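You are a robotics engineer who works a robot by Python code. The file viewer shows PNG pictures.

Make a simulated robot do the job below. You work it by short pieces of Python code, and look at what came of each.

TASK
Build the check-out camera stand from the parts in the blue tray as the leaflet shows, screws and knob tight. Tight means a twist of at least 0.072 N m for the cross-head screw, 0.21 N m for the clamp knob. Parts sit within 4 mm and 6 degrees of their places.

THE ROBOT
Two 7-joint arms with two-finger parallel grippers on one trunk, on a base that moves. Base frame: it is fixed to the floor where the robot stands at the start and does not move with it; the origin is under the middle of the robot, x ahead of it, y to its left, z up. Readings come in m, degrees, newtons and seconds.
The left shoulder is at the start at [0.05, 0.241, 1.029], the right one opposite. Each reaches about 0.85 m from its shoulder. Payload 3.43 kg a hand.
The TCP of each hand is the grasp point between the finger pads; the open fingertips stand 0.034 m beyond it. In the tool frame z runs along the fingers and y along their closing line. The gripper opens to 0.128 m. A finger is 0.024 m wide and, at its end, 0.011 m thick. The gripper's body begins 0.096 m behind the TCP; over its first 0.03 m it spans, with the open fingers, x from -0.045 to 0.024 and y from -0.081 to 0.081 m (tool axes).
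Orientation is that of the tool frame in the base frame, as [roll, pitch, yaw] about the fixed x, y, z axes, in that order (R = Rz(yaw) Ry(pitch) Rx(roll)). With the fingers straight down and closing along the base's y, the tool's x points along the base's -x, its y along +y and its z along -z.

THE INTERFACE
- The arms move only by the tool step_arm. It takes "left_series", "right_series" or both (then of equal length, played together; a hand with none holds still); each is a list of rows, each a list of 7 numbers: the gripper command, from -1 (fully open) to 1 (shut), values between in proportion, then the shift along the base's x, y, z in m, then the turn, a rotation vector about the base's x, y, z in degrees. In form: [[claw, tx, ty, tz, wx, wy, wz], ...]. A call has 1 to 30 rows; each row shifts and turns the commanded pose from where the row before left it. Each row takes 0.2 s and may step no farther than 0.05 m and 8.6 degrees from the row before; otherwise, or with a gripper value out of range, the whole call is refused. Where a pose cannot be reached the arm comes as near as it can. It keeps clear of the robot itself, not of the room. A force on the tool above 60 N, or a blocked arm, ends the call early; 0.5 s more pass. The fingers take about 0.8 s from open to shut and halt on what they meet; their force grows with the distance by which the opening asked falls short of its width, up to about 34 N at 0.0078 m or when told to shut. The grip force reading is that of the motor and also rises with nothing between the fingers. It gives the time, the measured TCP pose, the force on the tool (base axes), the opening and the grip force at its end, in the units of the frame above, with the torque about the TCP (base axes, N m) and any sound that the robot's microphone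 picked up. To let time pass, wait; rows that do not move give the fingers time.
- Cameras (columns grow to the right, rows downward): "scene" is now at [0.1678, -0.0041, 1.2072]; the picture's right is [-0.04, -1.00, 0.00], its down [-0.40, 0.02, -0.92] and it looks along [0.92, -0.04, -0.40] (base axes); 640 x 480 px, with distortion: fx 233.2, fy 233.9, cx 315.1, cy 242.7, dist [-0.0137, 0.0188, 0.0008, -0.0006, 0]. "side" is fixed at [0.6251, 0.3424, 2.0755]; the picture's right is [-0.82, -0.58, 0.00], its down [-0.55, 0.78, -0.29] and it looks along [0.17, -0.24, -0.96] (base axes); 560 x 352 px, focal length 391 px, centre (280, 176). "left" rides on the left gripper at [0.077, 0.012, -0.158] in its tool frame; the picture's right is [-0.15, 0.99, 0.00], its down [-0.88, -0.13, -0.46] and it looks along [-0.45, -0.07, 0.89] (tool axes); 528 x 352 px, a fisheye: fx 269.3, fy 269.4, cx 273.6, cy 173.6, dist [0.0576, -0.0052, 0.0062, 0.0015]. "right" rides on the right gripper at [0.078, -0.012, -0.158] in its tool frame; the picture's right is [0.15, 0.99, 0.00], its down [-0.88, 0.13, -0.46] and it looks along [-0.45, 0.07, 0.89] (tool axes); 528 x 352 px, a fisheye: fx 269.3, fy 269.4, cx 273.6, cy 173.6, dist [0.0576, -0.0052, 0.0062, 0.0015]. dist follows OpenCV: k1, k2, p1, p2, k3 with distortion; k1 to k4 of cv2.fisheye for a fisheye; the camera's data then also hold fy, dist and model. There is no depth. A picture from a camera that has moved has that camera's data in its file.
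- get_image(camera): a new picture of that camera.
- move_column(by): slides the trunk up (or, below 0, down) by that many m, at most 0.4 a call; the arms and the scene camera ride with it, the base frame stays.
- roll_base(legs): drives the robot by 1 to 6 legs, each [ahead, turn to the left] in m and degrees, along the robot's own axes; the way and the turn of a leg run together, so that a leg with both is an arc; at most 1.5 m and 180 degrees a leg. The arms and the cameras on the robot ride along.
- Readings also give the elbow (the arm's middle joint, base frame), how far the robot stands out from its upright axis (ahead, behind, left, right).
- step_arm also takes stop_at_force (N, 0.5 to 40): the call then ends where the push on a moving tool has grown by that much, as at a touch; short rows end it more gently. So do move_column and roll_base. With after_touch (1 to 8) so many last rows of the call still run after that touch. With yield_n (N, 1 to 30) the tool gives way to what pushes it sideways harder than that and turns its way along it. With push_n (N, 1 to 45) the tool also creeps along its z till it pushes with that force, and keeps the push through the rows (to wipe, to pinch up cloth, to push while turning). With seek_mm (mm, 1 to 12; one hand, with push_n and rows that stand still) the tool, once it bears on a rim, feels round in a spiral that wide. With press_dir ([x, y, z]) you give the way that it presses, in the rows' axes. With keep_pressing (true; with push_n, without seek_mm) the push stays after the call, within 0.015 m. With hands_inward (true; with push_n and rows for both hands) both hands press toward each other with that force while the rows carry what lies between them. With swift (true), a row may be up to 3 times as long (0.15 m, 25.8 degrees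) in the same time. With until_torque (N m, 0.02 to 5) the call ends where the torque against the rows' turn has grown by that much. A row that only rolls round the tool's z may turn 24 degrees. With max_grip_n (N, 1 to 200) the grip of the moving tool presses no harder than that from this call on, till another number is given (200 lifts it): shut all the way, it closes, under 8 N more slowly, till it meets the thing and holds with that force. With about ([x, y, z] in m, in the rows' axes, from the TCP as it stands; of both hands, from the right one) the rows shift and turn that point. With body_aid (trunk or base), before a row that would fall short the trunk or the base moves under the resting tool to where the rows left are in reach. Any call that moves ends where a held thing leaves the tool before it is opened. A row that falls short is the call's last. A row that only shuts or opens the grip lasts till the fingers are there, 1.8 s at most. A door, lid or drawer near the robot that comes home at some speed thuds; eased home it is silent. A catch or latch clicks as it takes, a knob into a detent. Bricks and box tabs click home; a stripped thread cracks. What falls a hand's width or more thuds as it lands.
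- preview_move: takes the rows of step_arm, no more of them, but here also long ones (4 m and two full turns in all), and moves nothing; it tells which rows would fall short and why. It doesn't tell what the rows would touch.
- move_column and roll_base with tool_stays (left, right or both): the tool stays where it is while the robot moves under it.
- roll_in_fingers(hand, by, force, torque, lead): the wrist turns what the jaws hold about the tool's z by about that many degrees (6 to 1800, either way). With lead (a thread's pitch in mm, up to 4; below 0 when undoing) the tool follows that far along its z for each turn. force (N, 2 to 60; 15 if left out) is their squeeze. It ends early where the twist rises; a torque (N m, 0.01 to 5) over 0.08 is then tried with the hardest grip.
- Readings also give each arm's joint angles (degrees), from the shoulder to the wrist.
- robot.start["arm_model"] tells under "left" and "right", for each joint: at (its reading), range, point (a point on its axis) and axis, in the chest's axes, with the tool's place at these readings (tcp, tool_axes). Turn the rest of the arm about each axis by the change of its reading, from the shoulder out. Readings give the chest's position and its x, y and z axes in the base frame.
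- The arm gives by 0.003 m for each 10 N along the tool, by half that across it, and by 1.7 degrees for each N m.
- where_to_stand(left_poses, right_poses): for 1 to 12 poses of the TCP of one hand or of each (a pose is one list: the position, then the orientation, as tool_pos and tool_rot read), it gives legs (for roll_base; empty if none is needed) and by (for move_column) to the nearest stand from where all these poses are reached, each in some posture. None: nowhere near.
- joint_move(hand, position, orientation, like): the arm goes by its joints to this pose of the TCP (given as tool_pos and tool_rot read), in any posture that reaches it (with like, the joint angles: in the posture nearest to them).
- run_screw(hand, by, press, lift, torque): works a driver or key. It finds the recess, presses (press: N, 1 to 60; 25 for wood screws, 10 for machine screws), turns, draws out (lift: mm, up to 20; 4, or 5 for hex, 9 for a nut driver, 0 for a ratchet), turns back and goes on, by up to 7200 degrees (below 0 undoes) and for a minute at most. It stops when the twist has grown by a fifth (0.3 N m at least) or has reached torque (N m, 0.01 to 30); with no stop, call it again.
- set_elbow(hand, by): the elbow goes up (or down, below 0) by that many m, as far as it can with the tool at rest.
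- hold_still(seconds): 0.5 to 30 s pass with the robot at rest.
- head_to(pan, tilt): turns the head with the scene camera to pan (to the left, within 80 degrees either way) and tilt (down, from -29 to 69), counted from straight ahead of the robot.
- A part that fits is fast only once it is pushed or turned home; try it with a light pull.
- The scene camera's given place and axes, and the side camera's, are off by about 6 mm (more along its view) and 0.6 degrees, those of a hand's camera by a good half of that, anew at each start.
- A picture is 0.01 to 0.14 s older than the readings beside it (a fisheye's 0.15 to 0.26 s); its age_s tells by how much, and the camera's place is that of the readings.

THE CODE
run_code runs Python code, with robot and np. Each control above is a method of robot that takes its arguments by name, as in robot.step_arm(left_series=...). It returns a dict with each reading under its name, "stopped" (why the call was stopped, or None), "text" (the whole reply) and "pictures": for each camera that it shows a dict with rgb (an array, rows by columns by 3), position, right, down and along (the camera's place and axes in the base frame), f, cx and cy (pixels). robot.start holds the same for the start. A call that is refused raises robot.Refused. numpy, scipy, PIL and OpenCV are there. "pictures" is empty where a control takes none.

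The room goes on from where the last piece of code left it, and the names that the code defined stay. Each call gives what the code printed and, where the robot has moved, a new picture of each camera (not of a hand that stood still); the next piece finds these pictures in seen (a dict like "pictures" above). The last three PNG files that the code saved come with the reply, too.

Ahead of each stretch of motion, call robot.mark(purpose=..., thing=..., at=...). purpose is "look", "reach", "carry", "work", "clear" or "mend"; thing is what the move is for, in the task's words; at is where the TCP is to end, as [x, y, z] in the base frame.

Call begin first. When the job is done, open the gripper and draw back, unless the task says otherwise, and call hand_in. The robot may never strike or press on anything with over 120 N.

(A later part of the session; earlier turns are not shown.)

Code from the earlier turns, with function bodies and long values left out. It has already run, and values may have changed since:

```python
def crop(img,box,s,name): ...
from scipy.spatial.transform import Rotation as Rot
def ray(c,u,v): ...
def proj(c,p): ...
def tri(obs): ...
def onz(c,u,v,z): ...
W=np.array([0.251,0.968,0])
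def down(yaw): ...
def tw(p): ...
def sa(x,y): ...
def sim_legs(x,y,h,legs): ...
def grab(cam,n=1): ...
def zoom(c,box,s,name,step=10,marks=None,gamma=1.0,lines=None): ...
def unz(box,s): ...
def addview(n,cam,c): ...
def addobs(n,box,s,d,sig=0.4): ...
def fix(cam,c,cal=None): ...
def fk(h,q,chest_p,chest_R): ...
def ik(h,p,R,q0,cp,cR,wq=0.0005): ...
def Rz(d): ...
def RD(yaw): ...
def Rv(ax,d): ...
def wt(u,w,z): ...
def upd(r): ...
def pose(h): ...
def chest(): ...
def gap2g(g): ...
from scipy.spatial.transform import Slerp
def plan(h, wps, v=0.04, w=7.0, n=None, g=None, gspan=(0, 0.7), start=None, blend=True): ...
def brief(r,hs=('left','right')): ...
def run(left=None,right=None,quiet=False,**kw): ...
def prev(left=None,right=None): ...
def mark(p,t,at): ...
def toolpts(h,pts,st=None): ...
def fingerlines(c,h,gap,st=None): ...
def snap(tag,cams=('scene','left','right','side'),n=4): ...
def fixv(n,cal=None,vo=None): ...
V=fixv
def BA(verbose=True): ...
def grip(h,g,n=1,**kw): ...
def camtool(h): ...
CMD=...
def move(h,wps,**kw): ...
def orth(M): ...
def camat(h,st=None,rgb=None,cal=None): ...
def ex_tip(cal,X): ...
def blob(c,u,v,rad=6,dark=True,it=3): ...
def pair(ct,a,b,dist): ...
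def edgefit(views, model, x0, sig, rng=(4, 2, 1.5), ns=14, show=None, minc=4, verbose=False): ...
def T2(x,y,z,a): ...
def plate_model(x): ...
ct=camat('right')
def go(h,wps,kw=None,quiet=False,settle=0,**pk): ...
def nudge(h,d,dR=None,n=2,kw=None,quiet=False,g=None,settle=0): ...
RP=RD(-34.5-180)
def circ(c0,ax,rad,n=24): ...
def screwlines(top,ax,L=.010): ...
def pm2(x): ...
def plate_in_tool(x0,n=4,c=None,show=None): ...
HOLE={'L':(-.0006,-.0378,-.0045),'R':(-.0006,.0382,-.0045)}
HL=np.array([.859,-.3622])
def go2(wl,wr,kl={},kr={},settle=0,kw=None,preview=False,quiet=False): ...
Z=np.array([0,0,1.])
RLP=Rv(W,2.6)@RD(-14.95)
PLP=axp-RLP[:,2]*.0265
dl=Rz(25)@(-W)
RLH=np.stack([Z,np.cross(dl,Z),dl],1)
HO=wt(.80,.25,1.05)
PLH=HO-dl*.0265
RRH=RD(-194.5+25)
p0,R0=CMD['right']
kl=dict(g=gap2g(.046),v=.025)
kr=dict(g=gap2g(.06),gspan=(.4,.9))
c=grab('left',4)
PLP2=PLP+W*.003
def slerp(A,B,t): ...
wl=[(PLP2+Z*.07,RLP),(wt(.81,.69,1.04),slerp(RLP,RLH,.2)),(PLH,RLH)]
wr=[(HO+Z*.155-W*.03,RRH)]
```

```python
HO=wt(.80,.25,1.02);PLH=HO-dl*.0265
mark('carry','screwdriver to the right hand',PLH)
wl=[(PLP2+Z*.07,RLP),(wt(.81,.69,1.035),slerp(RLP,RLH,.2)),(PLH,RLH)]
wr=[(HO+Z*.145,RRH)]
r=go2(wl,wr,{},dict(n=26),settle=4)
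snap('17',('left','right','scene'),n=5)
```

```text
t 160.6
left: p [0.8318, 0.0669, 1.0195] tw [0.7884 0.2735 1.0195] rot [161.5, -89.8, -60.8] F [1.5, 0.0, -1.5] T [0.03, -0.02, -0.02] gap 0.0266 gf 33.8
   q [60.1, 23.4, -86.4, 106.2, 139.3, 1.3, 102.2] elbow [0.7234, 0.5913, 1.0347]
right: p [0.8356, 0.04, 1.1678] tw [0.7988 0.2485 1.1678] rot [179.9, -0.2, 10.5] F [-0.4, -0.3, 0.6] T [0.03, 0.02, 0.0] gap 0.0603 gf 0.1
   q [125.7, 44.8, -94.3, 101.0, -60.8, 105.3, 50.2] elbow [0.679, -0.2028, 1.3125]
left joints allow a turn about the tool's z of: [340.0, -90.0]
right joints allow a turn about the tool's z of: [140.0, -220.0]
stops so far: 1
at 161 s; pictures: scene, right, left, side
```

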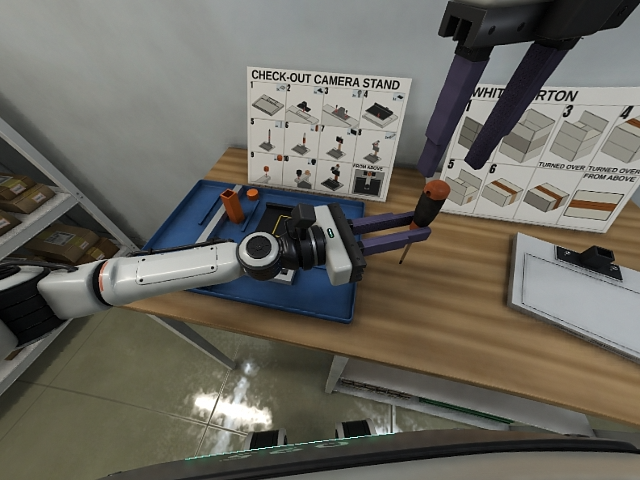

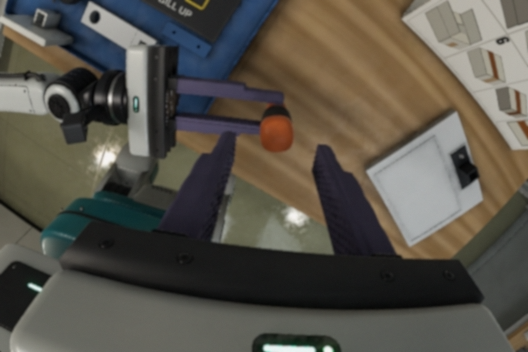

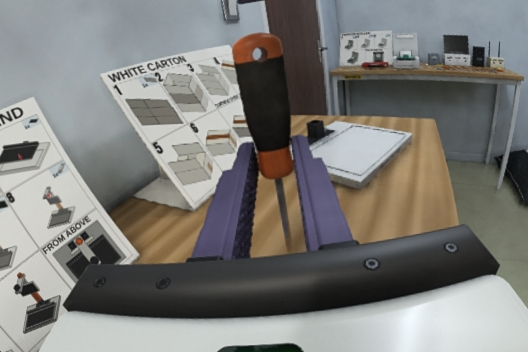

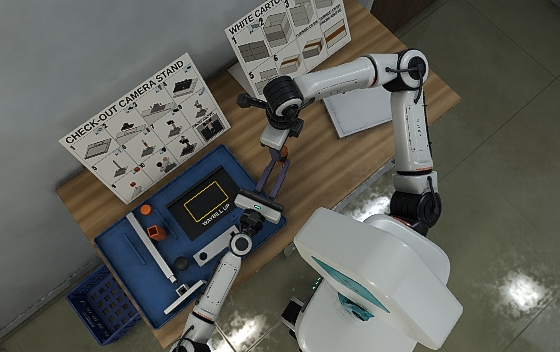

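```python
PROF=[(.022,.0162),(.034,.0158),(.055,.0149),(.068,.0136)]
def drv_segs(c,top,ax,parts):
    out=[];o=np.array(c['position'])
    for (s0,r0),(s1,r1) in parts:
        for sg in(-1,1):
            e=[]
            for s_,r_ in((s0,r0),(s1,r1)):
                p=top+ax*s_;v=o-p;v-=ax*(v@ax);dd=np.linalg.norm(v);v/=dd;n=np.cross(ax,v);k=r_/dd
                e.append(p+r_*(sg*n*np.sqrt(1-k*k)+v*k))
            out.append(tuple(e))
    return out
HANDLE=[(PROF[0],PROF[1]),(PROF[1],PROF[2]),(PROF[2],PROF[3])];SHAFT=[((.125,.003),(.192,.003))]
cs,cr,cl=V('scene17'),V('right17'),V('left17')
def axis_of(x): a=np.array([x[2],x[3],-1.]);return np.array([x[0],x[1],ZT]),a/np.linalg.norm(a)
ZT=1.02+.0885
def m(x):
    t,a=axis_of(x);return {0:drv_segs(cs,t,a,HANDLE+SHAFT),1:drv_segs(cl,t,a,HANDLE+[((.11,.003),(.18,.003))])}
x=edgefit([cs,cl],m,[HO[0],HO[1],0,0],[.004,.004,.04,.04],rng=(3,2,1.5),ns=8,verbose=True,show={0:((390,165,470,275),8,'a.png',.7),1:((220,20,320,260),4,'b.png',.7)})
print(x,HO);t,a=axis_of(x)
zoom(cr,(235,85,325,175),9,'c.png',gamma=.7,lines=[proj(cr,circ(t+a*s_,a,r_)) for s_,r_ in[(.012,.017),(.055,.015)]])
pr,Rr_=pose('right');print('in right tool',Rr_.T@(t-pr),Rr_.T@a)
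```

```text
n 95 med px 0.3279272305424244
[ 0.8358  0.042   0.0047 -0.0252] [0.8371 0.0412 1.02  ]
in right tool [ 0.0004 -0.0021  0.0593] [-0.0035  0.0239  0.9997]
at 161 s; pictures: a.png, b.png, c.png
```

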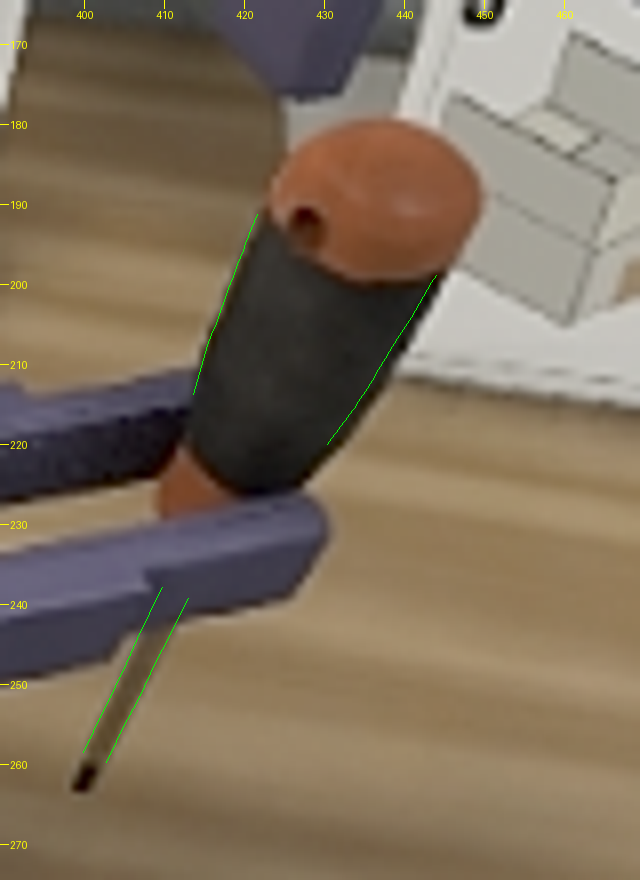

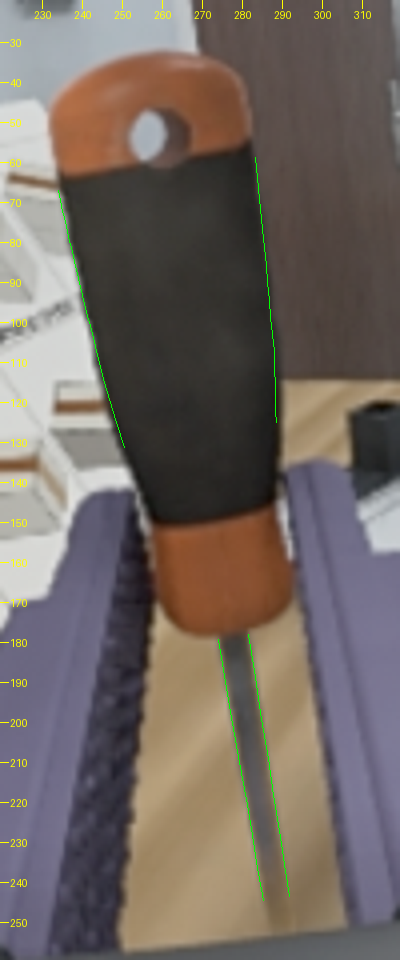

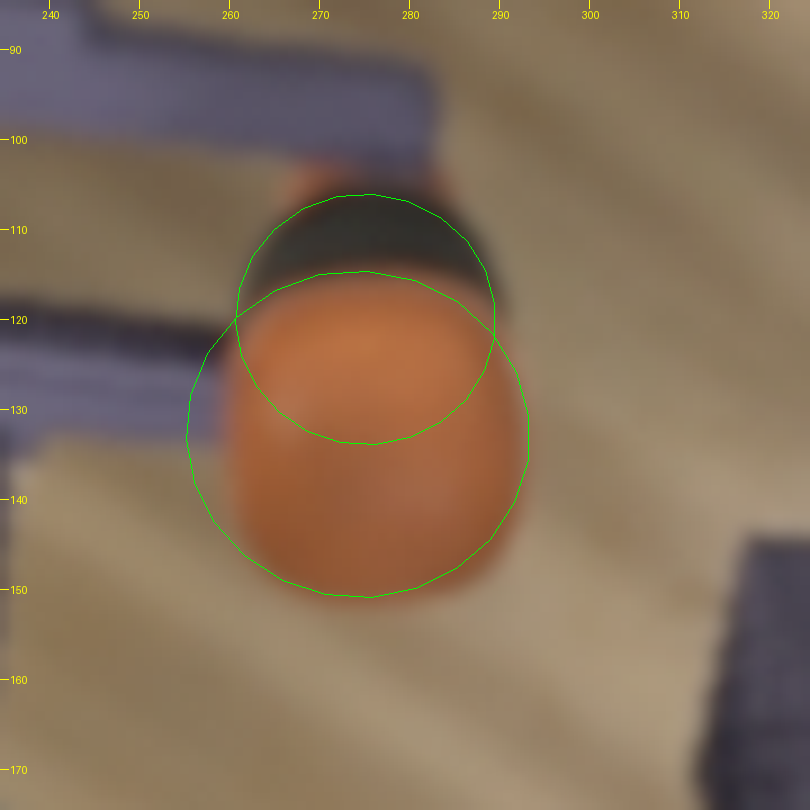

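```python
def sc_(parts,k): return [((a,b*k),(c_,d_*k)) for (a,b),(c_,d_) in parts]
def m(x):
    t,a=axis_of(x);return {0:drv_segs(cs,t,a,sc_(HANDLE,x[4])+sc_([((.135,.003),(.192,.003))],x[6])),1:drv_segs(cl,t,a,sc_(HANDLE,x[5])+sc_([((.11,.003),(.165,.003))],x[6]))}
x=edgefit([cs,cl],m,[HO[0],HO[1]-.001,0,-.01,.97,1.,.9],[.004,.004,.04,.04,.1,.1,.2],rng=(3,2,1.5),ns=10,verbose=True,show={0:((390,165,470,275),8,'a.png',.7),1:((220,20,320,260),4,'b.png',.7)})
print(x);t,a=axis_of(x)
print('in right tool',Rr_.T@(t-pr),Rr_.T@a, 'cmd frame',RRH.T@a)
pl,Rl=pose('left');print('in left tool',Rl.T@(t-pl),Rl.T@a)
print(tri([(cs,*unz((390,165),8)(81,792)),(cl,*unz((220,20),4)(277,965))]))
```

```text
code58:10: RuntimeWarning: invalid value encountered in sqrt
  e.append(p+r_*(sg*n*np.sqrt(1-k*k)+v*k))
n 157 med px 0.3034393926177501
[ 0.8364  0.0399  0.0015 -0.0137  1.0848  1.0332  0.9697]
in right tool [0.0005 0.0001 0.0593] [-0.0045  0.012   0.9999] cmd frame [-0.001   0.0138  0.9999]
in left tool [0.0891 0.0006 0.0271] [-0.9999 -0.0001  0.0171]
(array([0.8389, 0.0343, 0.9003]), [0.0022, 0.0022])
at 161 s; pictures: a.png, b.png
```

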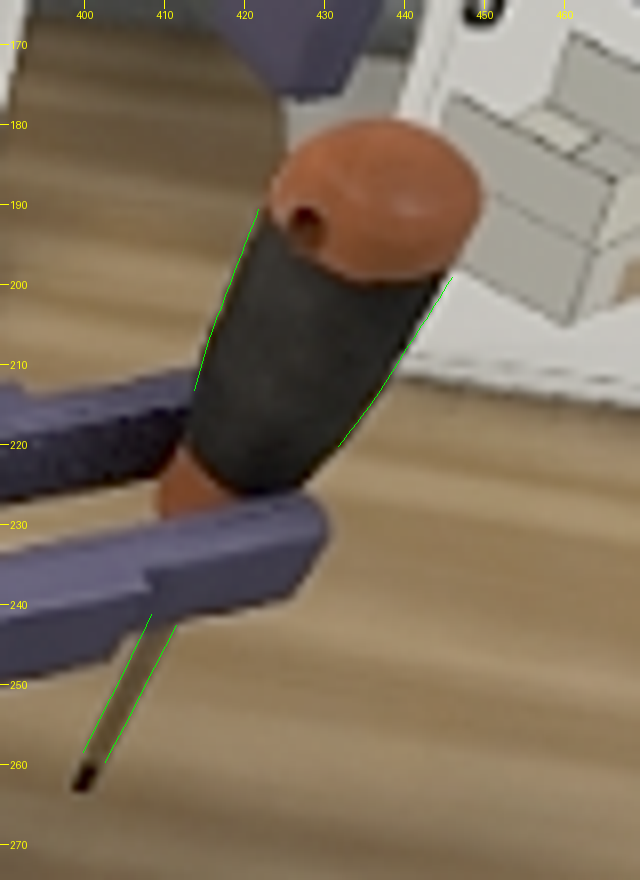

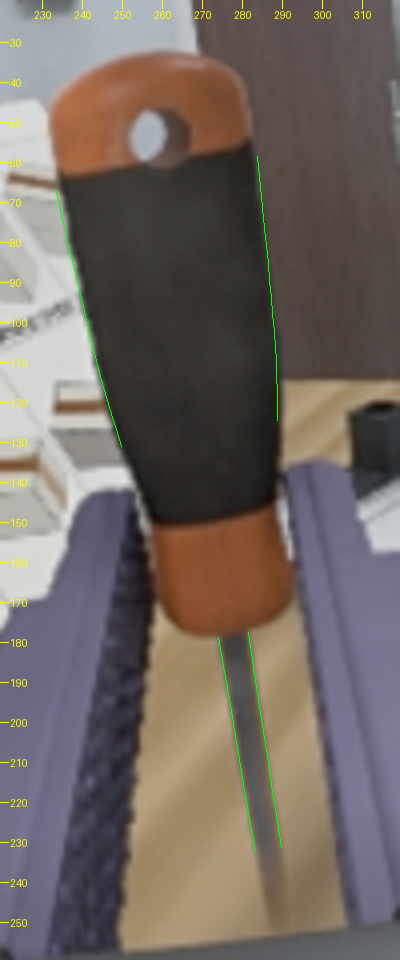

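```python
p0,R0=CMD['right']
RRG=R0@Rv([1,0,0],-.6)@Rv([0,1,0],-.15)
PRG=p0+R0@np.array([0,.0005,.094])
mark('reach','screwdriver handle from behind',PRG)
r=go('right',[(PRG,RRG)],v=.025,g=gap2g(.042),gspan=(.3,.9),settle=3)
snap('18',('left','right','scene'),n=5)
zoom(V('right18'),(215,95,335,230),7,'a.png',gamma=.7,lines=[proj(ct,circ([0,0,-.035+s_],[0,0,1],r_)) for s_,r_ in[(.012,.017),(.055,.015)]]+[proj(ct,[[0,0,z] for z in(.0,.1,.17)])])
zoom(V('left18'),(190,0,350,260),4,'b.png',gamma=.7)
```

```text
t 162.5
right: p [0.8367, 0.0414, 1.0704] tw [0.7995 0.2501 1.0704] rot [179.2, 0.2, 10.6] F [-0.4, 0.1, -0.1] T [-0.02, 0.02, -0.03] gap 0.0421 gf 0.0
   q [116.5, 48.3, -98.2, 111.1, -69.7, 95.5, 53.3] elbow [0.6876, -0.2121, 1.2731]
right joints allow a turn about the tool's z of: [120.0, -230.0]
stops so far: 1
at 163 s; pictures: scene, right, side, a.png, b.png
```

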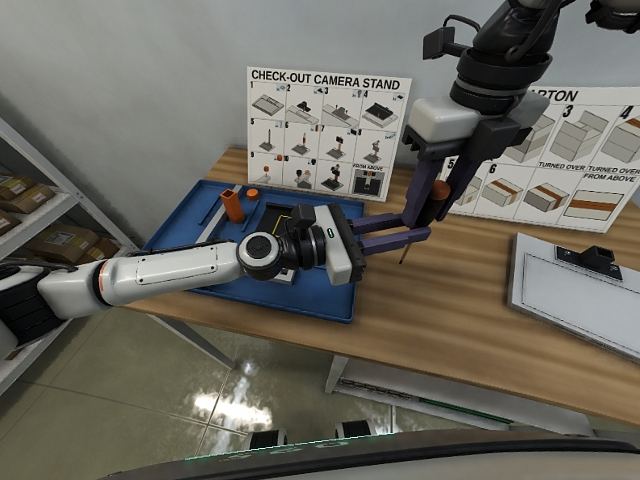

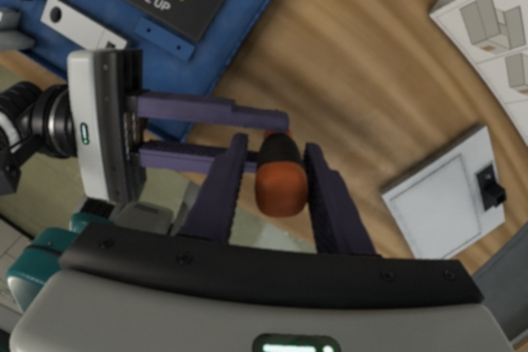

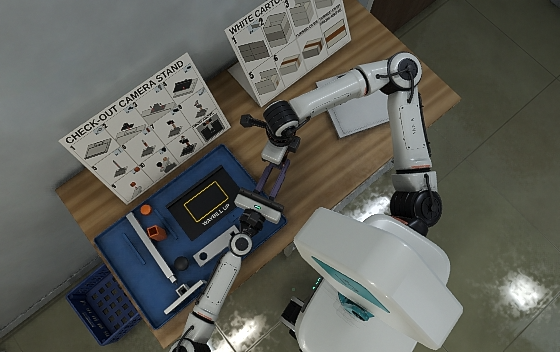

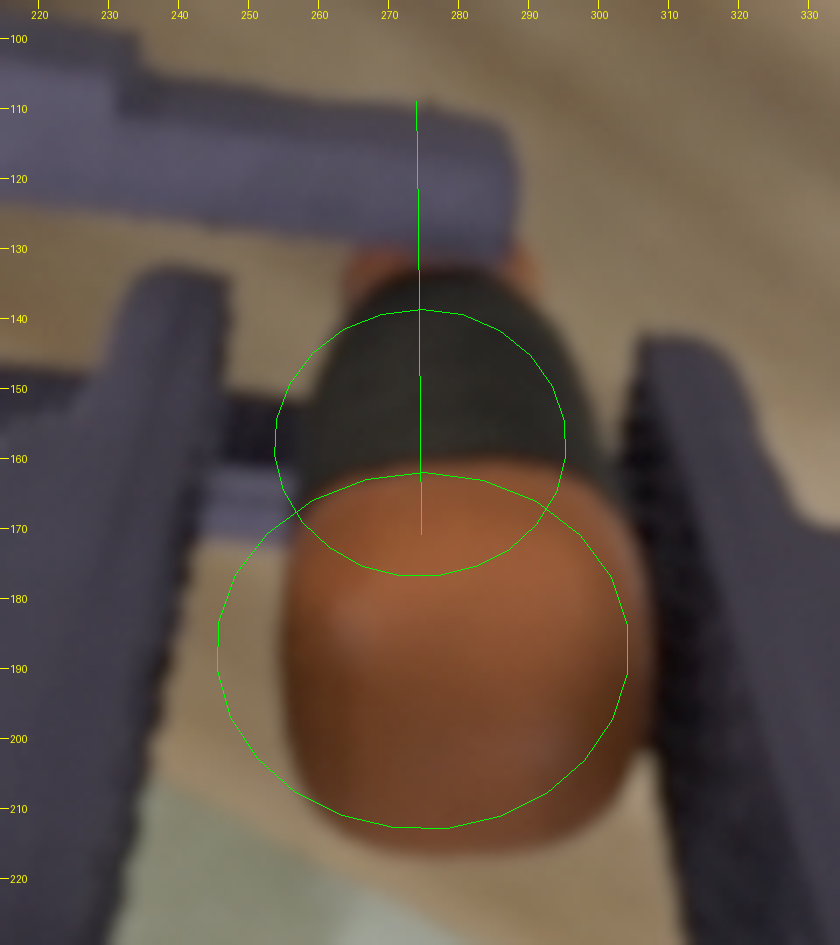

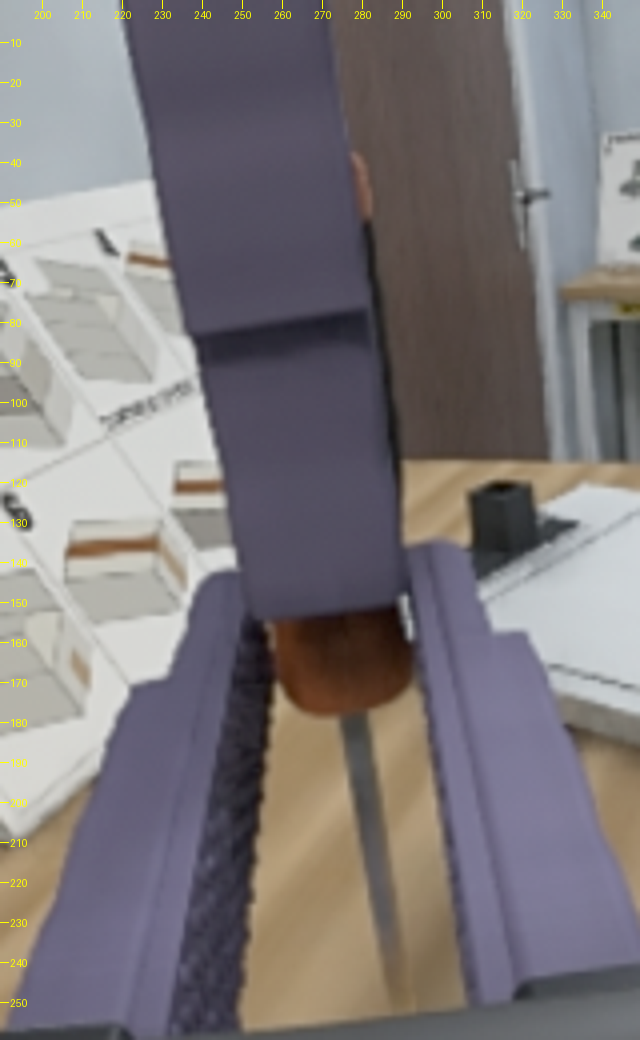

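```python
p0,R0=CMD['right']
r=go('right',[(p0+R0@np.array([-.0002,.0026,0]),R0@Rv([1,0,0],.4))],n=2,settle=2,quiet=True)
c=grab('right',4)
zoom(c,(215,95,335,230),6,'a.png',gamma=.7,lines=[proj(ct,circ([0,0,-.038+s_],[0,0,1],r_)) for s_,r_ in[(.012,.017),(.055,.015)]]+[proj(ct,[[0,0,z] for z in(.0,.1,.17)])])
r=grip('right',1.0,max_grip_n=200,quiet=True);brief(r)
c=grab('right',4)
zoom(c,(215,95,335,230),6,'b.png',gamma=.7,lines=[proj(ct,circ([0,0,-.038+s_],[0,0,1],r_)) for s_,r_ in[(.012,.017),(.055,.015)]]+[proj(ct,[[0,0,z] for z in(.0,.1,.17)])])
```

```text
t 164.6
left: p [0.8318, 0.0665, 1.0194] tw [0.7885 0.2732 1.0194] rot [163.1, -89.7, -62.3] F [0.4, -0.6, -0.7] T [0.03, 0.0, 0.01] gap 0.0266 gf 33.9
   q [60.2, 23.3, -86.5, 106.2, 139.3, 1.3, 102.3] elbow [0.7232, 0.5917, 1.0341]
right: p [0.8372, 0.0379, 1.07] tw [0.8009 0.2468 1.07  ] rot [179.9, 0.1, 10.6] F [-0.5, 1.1, -0.3] T [0.07, -0.01, 0.0] gap 0.0289 gf 34.2
   q [116.4, 49.2, -98.0, 111.2, -69.8, 95.3, 52.6] elbow [0.6846, -0.2181, 1.2695]
right joints allow a turn about the tool's z of: [120.0, -230.0]
stops so far: 1
at 165 s; pictures: scene, right, side, a.png, b.png
```

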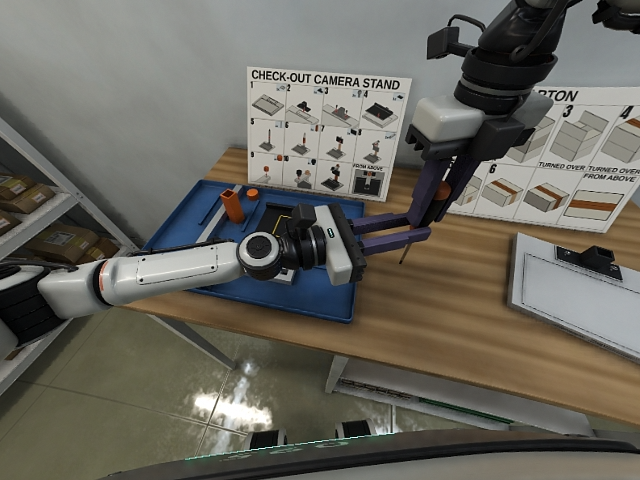

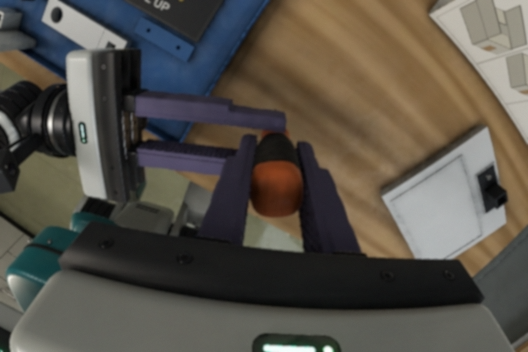

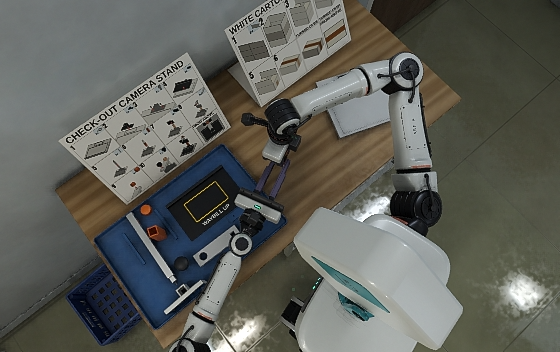

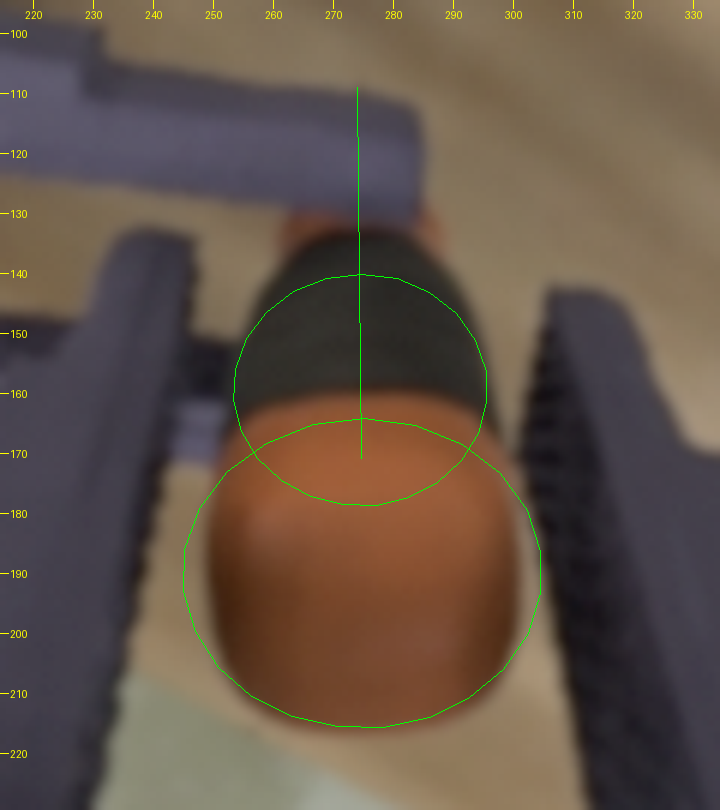

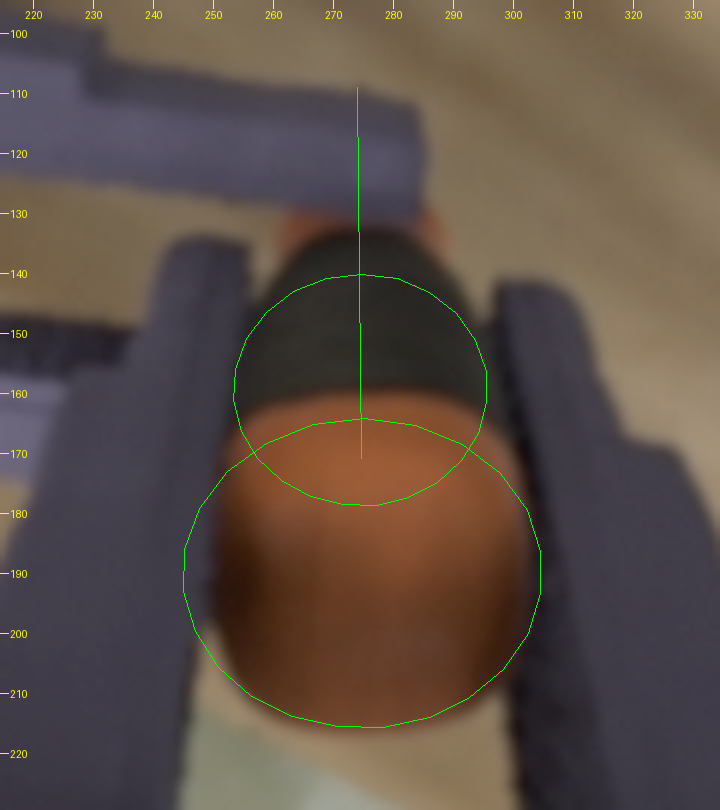

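```python
HAND_L=CMD['left'];HAND_R=CMD['right']
mark('clear','screwdriver (left hand lets go)',PLH-dl*.09)
r=grip('left',gap2g(.05),quiet=True)
r=go('left',[(PLH-dl*.09,RLH)],v=.03,settle=2)
snap('19',('left','right','scene'),n=6)
pr,Rr_=pose('right')
ax=toolpts('right',[[0,0,z] for z in(-.038,.03,.1,.168)])
zoom(V('right19'),(250,90,300,150),14,'a.png',gamma=.8,step=5,marks=proj(ct,[[0,0,.168]]))
zoom(V('left19'),(215,0,335,260),4.5,'b.png',gamma=.8,lines=[proj(V('left19'),ax)])
zoom(V('scene19'),(380,150,480,280),8,'c.png',gamma=.8,lines=[proj(V('scene19'),ax)])
```

```text
t 166.9
left: p [0.8152, 0.1559, 1.0191] tw [0.75   0.3555 1.0191] rot [166.0, -89.5, -65.4] F [-0.2, -0.3, 0.4] T [-0.02, -0.02, 0.03] gap 0.0508 gf 0.0
   q [51.8, 39.9, -78.1, 117.2, 137.8, -7.0, 100.6] elbow [0.6639, 0.6707, 1.0241]
left joints allow a turn about the tool's z of: [300.0, -90.0]
stops so far: 1
at 167 s; pictures: scene, left, side, a.png, b.png, c.png
```

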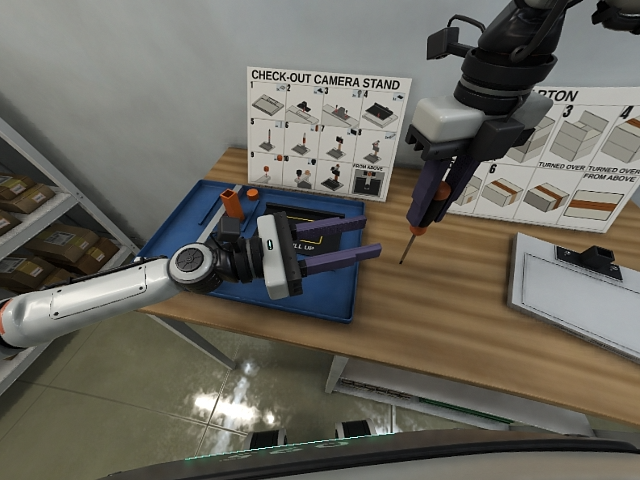

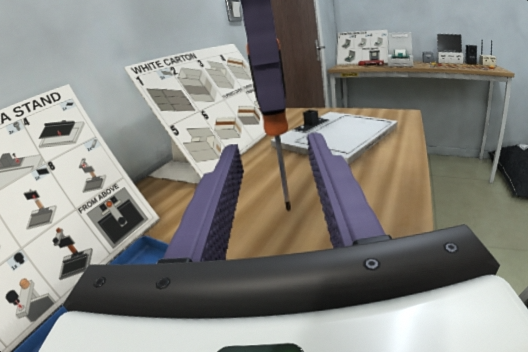

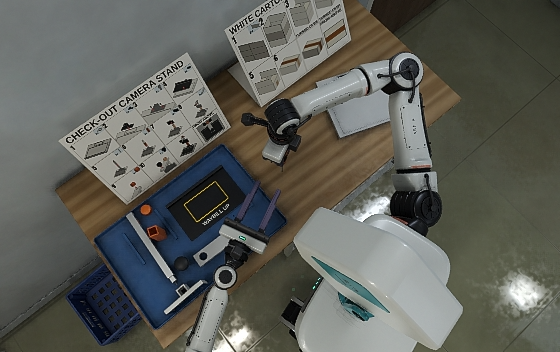

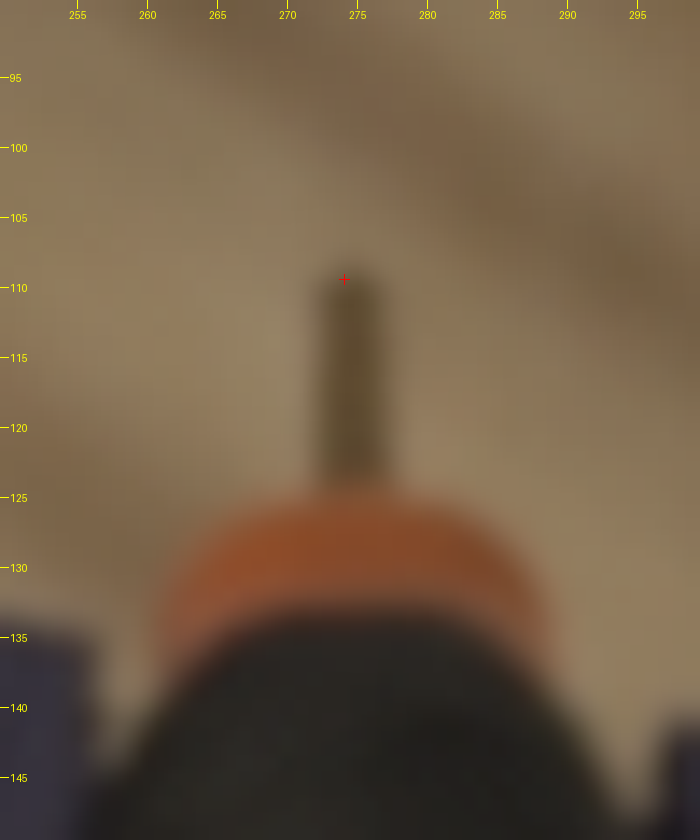

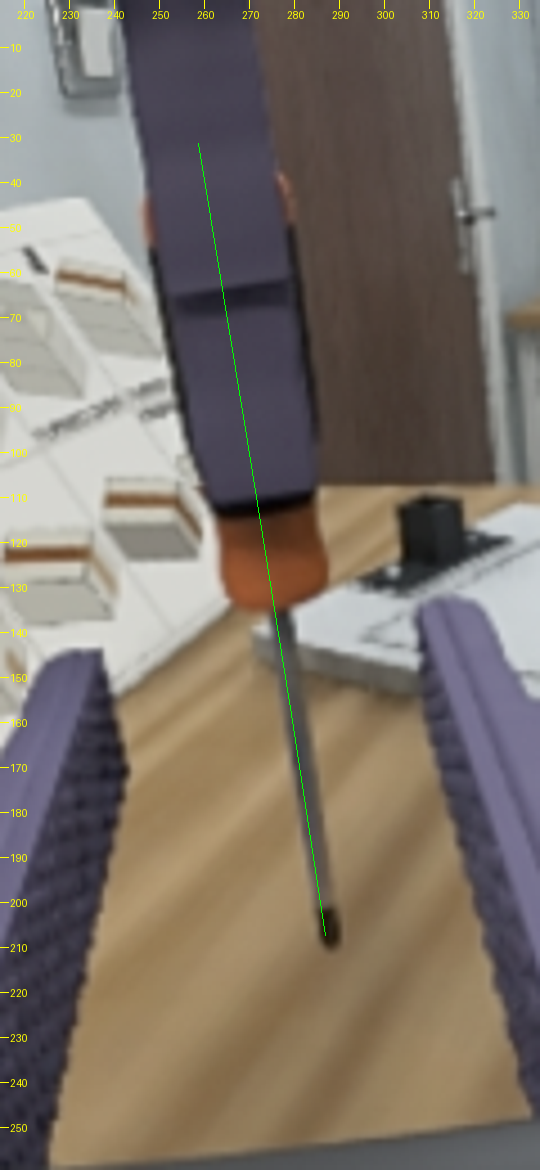

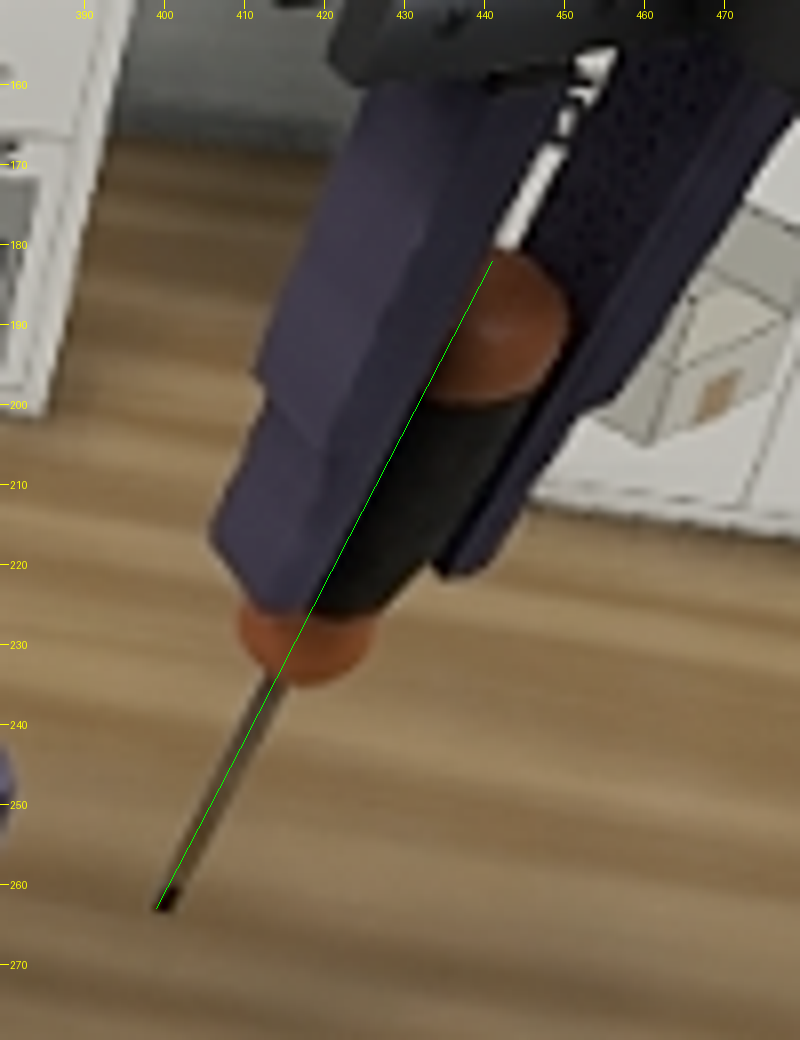

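```python
DT=np.array([-.0003,.0005,.170])
p0,R0=CMD['right']
mark('carry','screwdriver to the first screw',[*HL,1.056])
r=go('right',[(p0+[0,-.08,.02],slerp(R0,RP,.2)),(np.array([*(HL+[.004,.02]),1.085]),RP),(np.array([*HL,1.062]),RP)],settle=4,v=.035)
x,c=plate_in_tool([0,.038,.194,0],n=8);print(x);T=T2(*x);e=T(*HOLE['L'])-[0,0,.0075];print(e,e-DT)
zoom(c,(240,80,350,140),12,'a.png',gamma=.6,step=5,marks=proj(ct,[e,T(*HOLE['R'])-[0,0,.0075],DT]))
cs=fix('scene',grab('scene',8));zoom(cs,(545,225,625,285),14,'b.png',gamma=.6,step=5)
```

```text
t 171.0
right: p [0.8556, -0.3615, 1.0646] tw [ 0.919  -0.1352  1.0646] rot [179.7, -0.2, -34.6] F [0.2, 0.9, -1.1] T [0.01, 0.0, 0.0] gap 0.0289 gf 34.3
   q [117.3, 76.5, -101.9, 66.8, -90.5, 105.9, 25.7] elbow [0.5733, -0.2927, 1.2216]
right joints allow a turn about the tool's z of: [140.0, -190.0]
stops so far: 1
[0.002  0.035  0.1974 0.0024]
[ 0.0014 -0.0028  0.1854] [ 0.0017 -0.0033  0.0154]
at 171 s; pictures: scene, right, left, side, a.png, b.png
```

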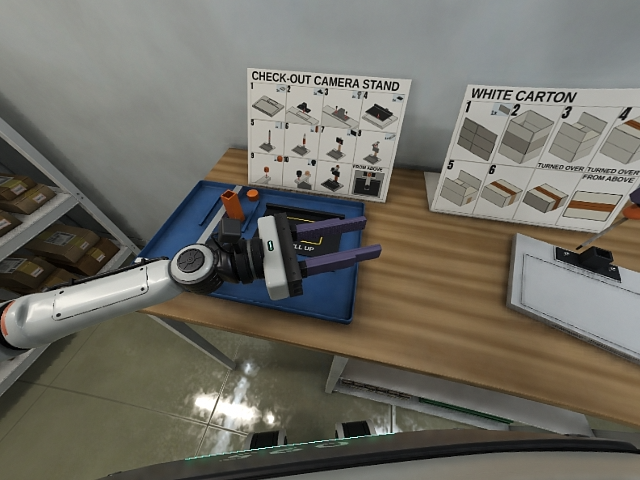

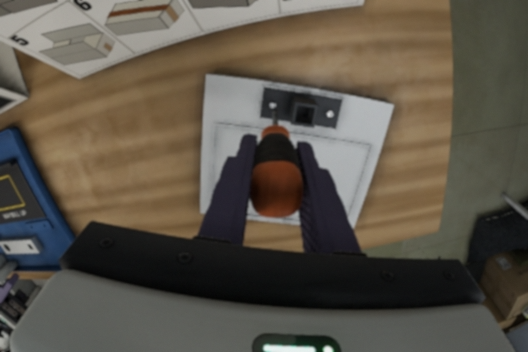

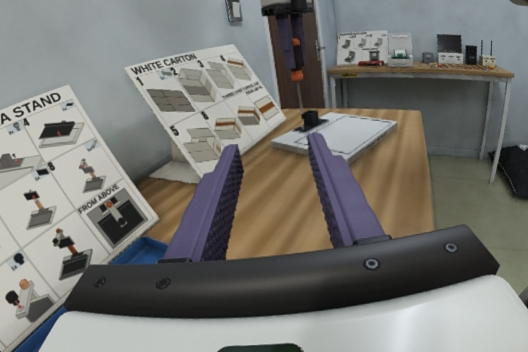

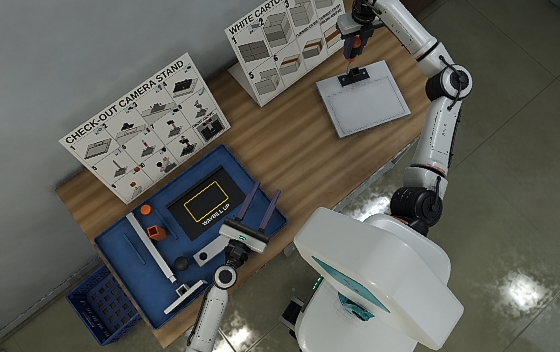

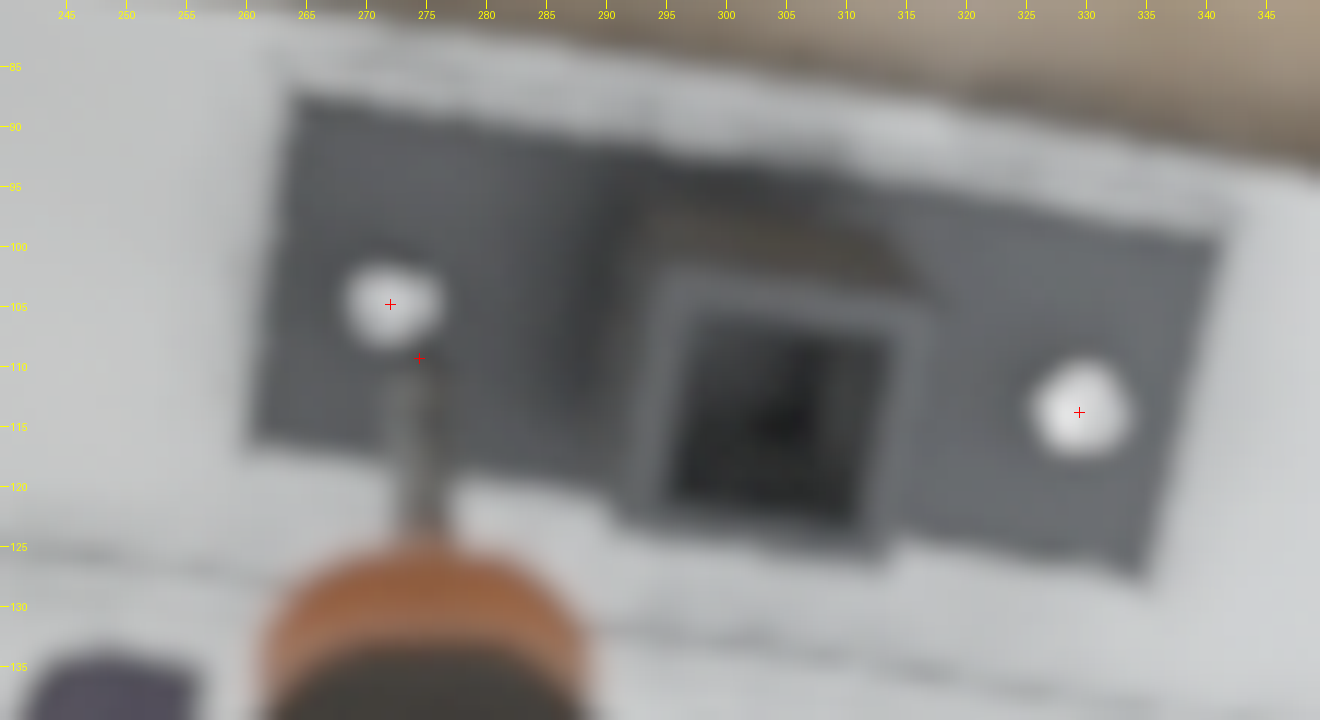

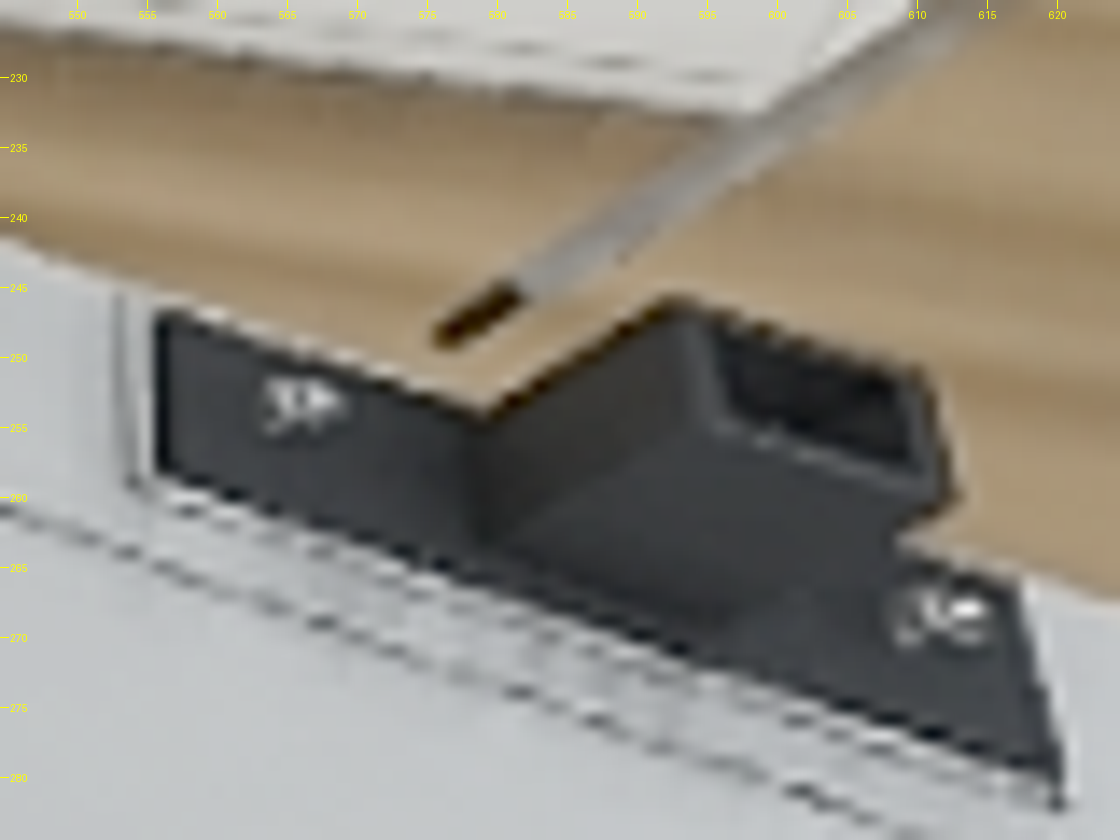

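```python
R0=CMD['right'][1]
r=nudge('right',R0@np.array([.0017,-.0031,.0094]),n=3,settle=3)
x,c=plate_in_tool([0,.038,.188,0],n=8);print(x);T=T2(*x);e=T(*HOLE['L'])-[0,0,.0075];print(e,e-DT)
zoom(c,(240,80,350,140),10,'a.png',gamma=.6,step=5,marks=proj(ct,[e,T(*HOLE['R'])-[0,0,.0075],DT]))
cs=fix('scene',grab('scene',8));zoom(cs,(545,225,625,285),12,'b.png',gamma=.6,step=5)
```

```text
t 172.3
right: p [0.8613, -0.3612, 1.0548] tw [ 0.9244 -0.1335  1.0548] rot [179.7, -0.2, -34.6] F [0.6, -0.1, -0.8] T [0.0, -0.01, 0.0] gap 0.0289 gf 34.4
   q [115.8, 76.4, -102.2, 66.8, -90.1, 104.1, 25.8] elbow [0.5776, -0.2951, 1.2183]
right joints allow a turn about the tool's z of: [140.0, -190.0]
stops so far: 1
[-0.0008  0.0378  0.1866  0.0232]
[-0.0014  0.      0.1746] [-0.0011 -0.0005  0.0046]
at 172 s; pictures: scene, right, side, a.png, b.png
```

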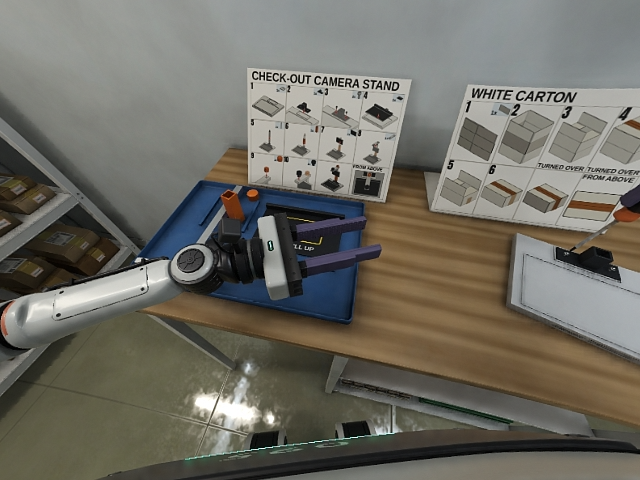

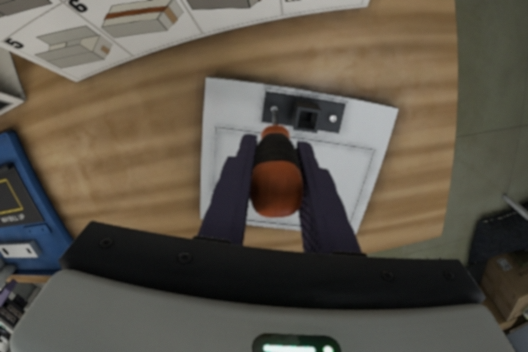

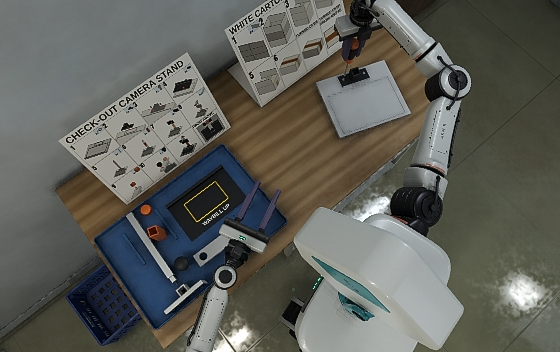

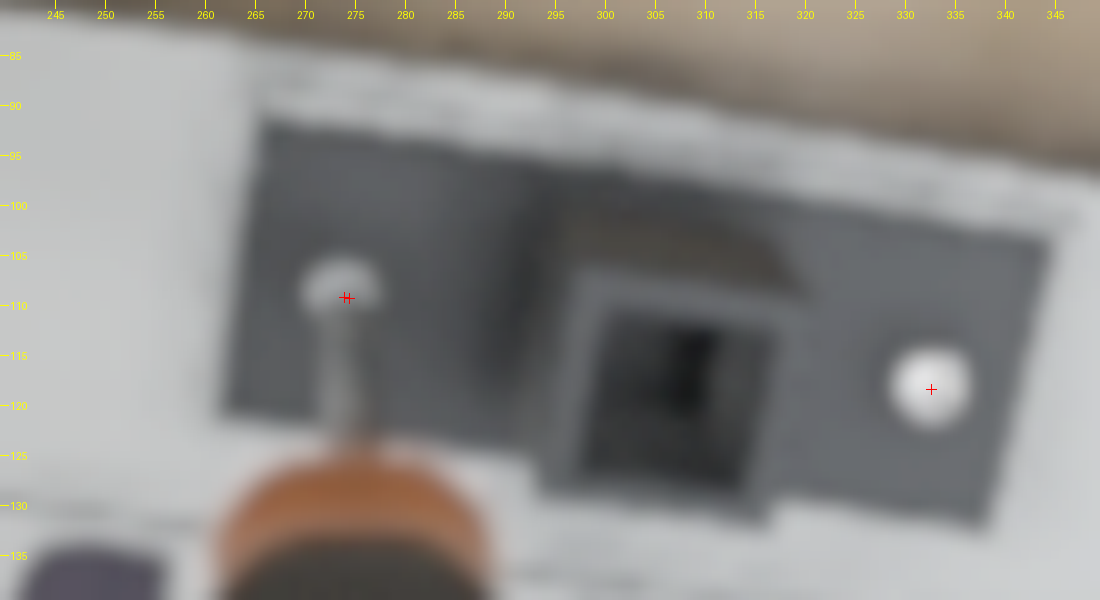

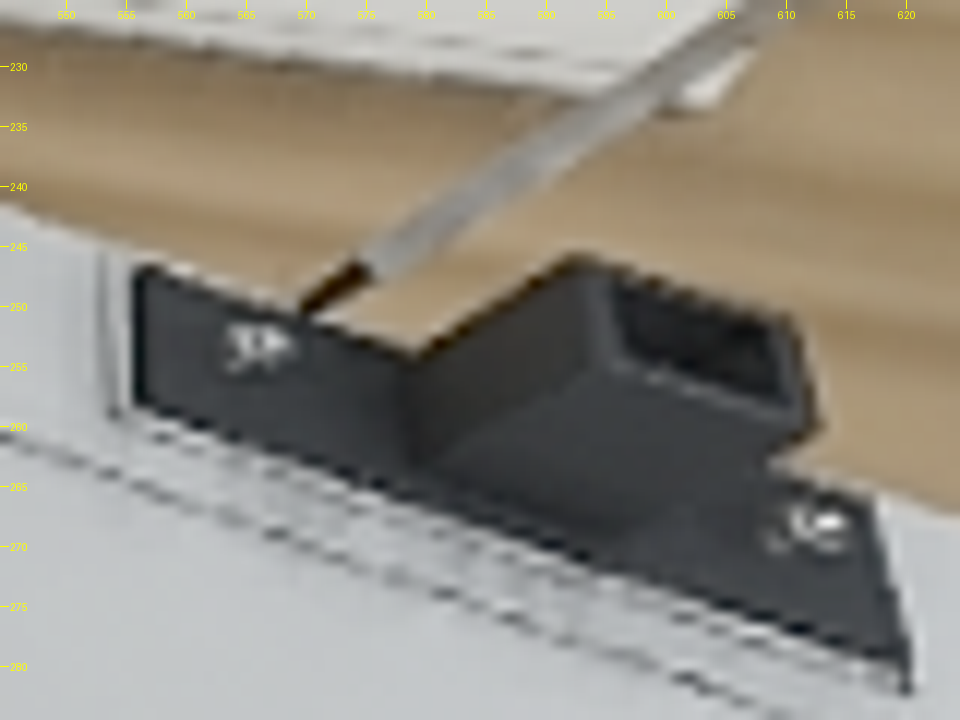

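```python
mark('work','tighten the first cross-head screw',[*HL,1.044])
r=upd(robot.run_screw(hand='right',by=3600,press=10,lift=4,torque=0.14));brief(r,['right'])
c=grab('right',6);zoom(c,(200,60,380,200),6,'a.png',gamma=.6,step=10)
cs=fix('scene',grab('scene',8));zoom(cs,(545,225,625,285),12,'b.png',gamma=.6,step=5)
```

```text
t 231.9
right: p [0.8583, -0.3629, 1.049] tw [ 0.9219 -0.1359  1.049 ] rot [-179.7, 0.0, -142.4] F [-0.1, -0.2, -0.3] T [-0.01, -0.02, -0.02] gap 0.0289 gf 33.5
   q [83.9, 76.1, -60.8, 67.4, -101.2, 110.6, 132.9] elbow [0.5832, -0.2965, 1.1819]
stops so far: 1
turned: 483.0
at 232 s; pictures: scene, right, side, a.png, b.png
```

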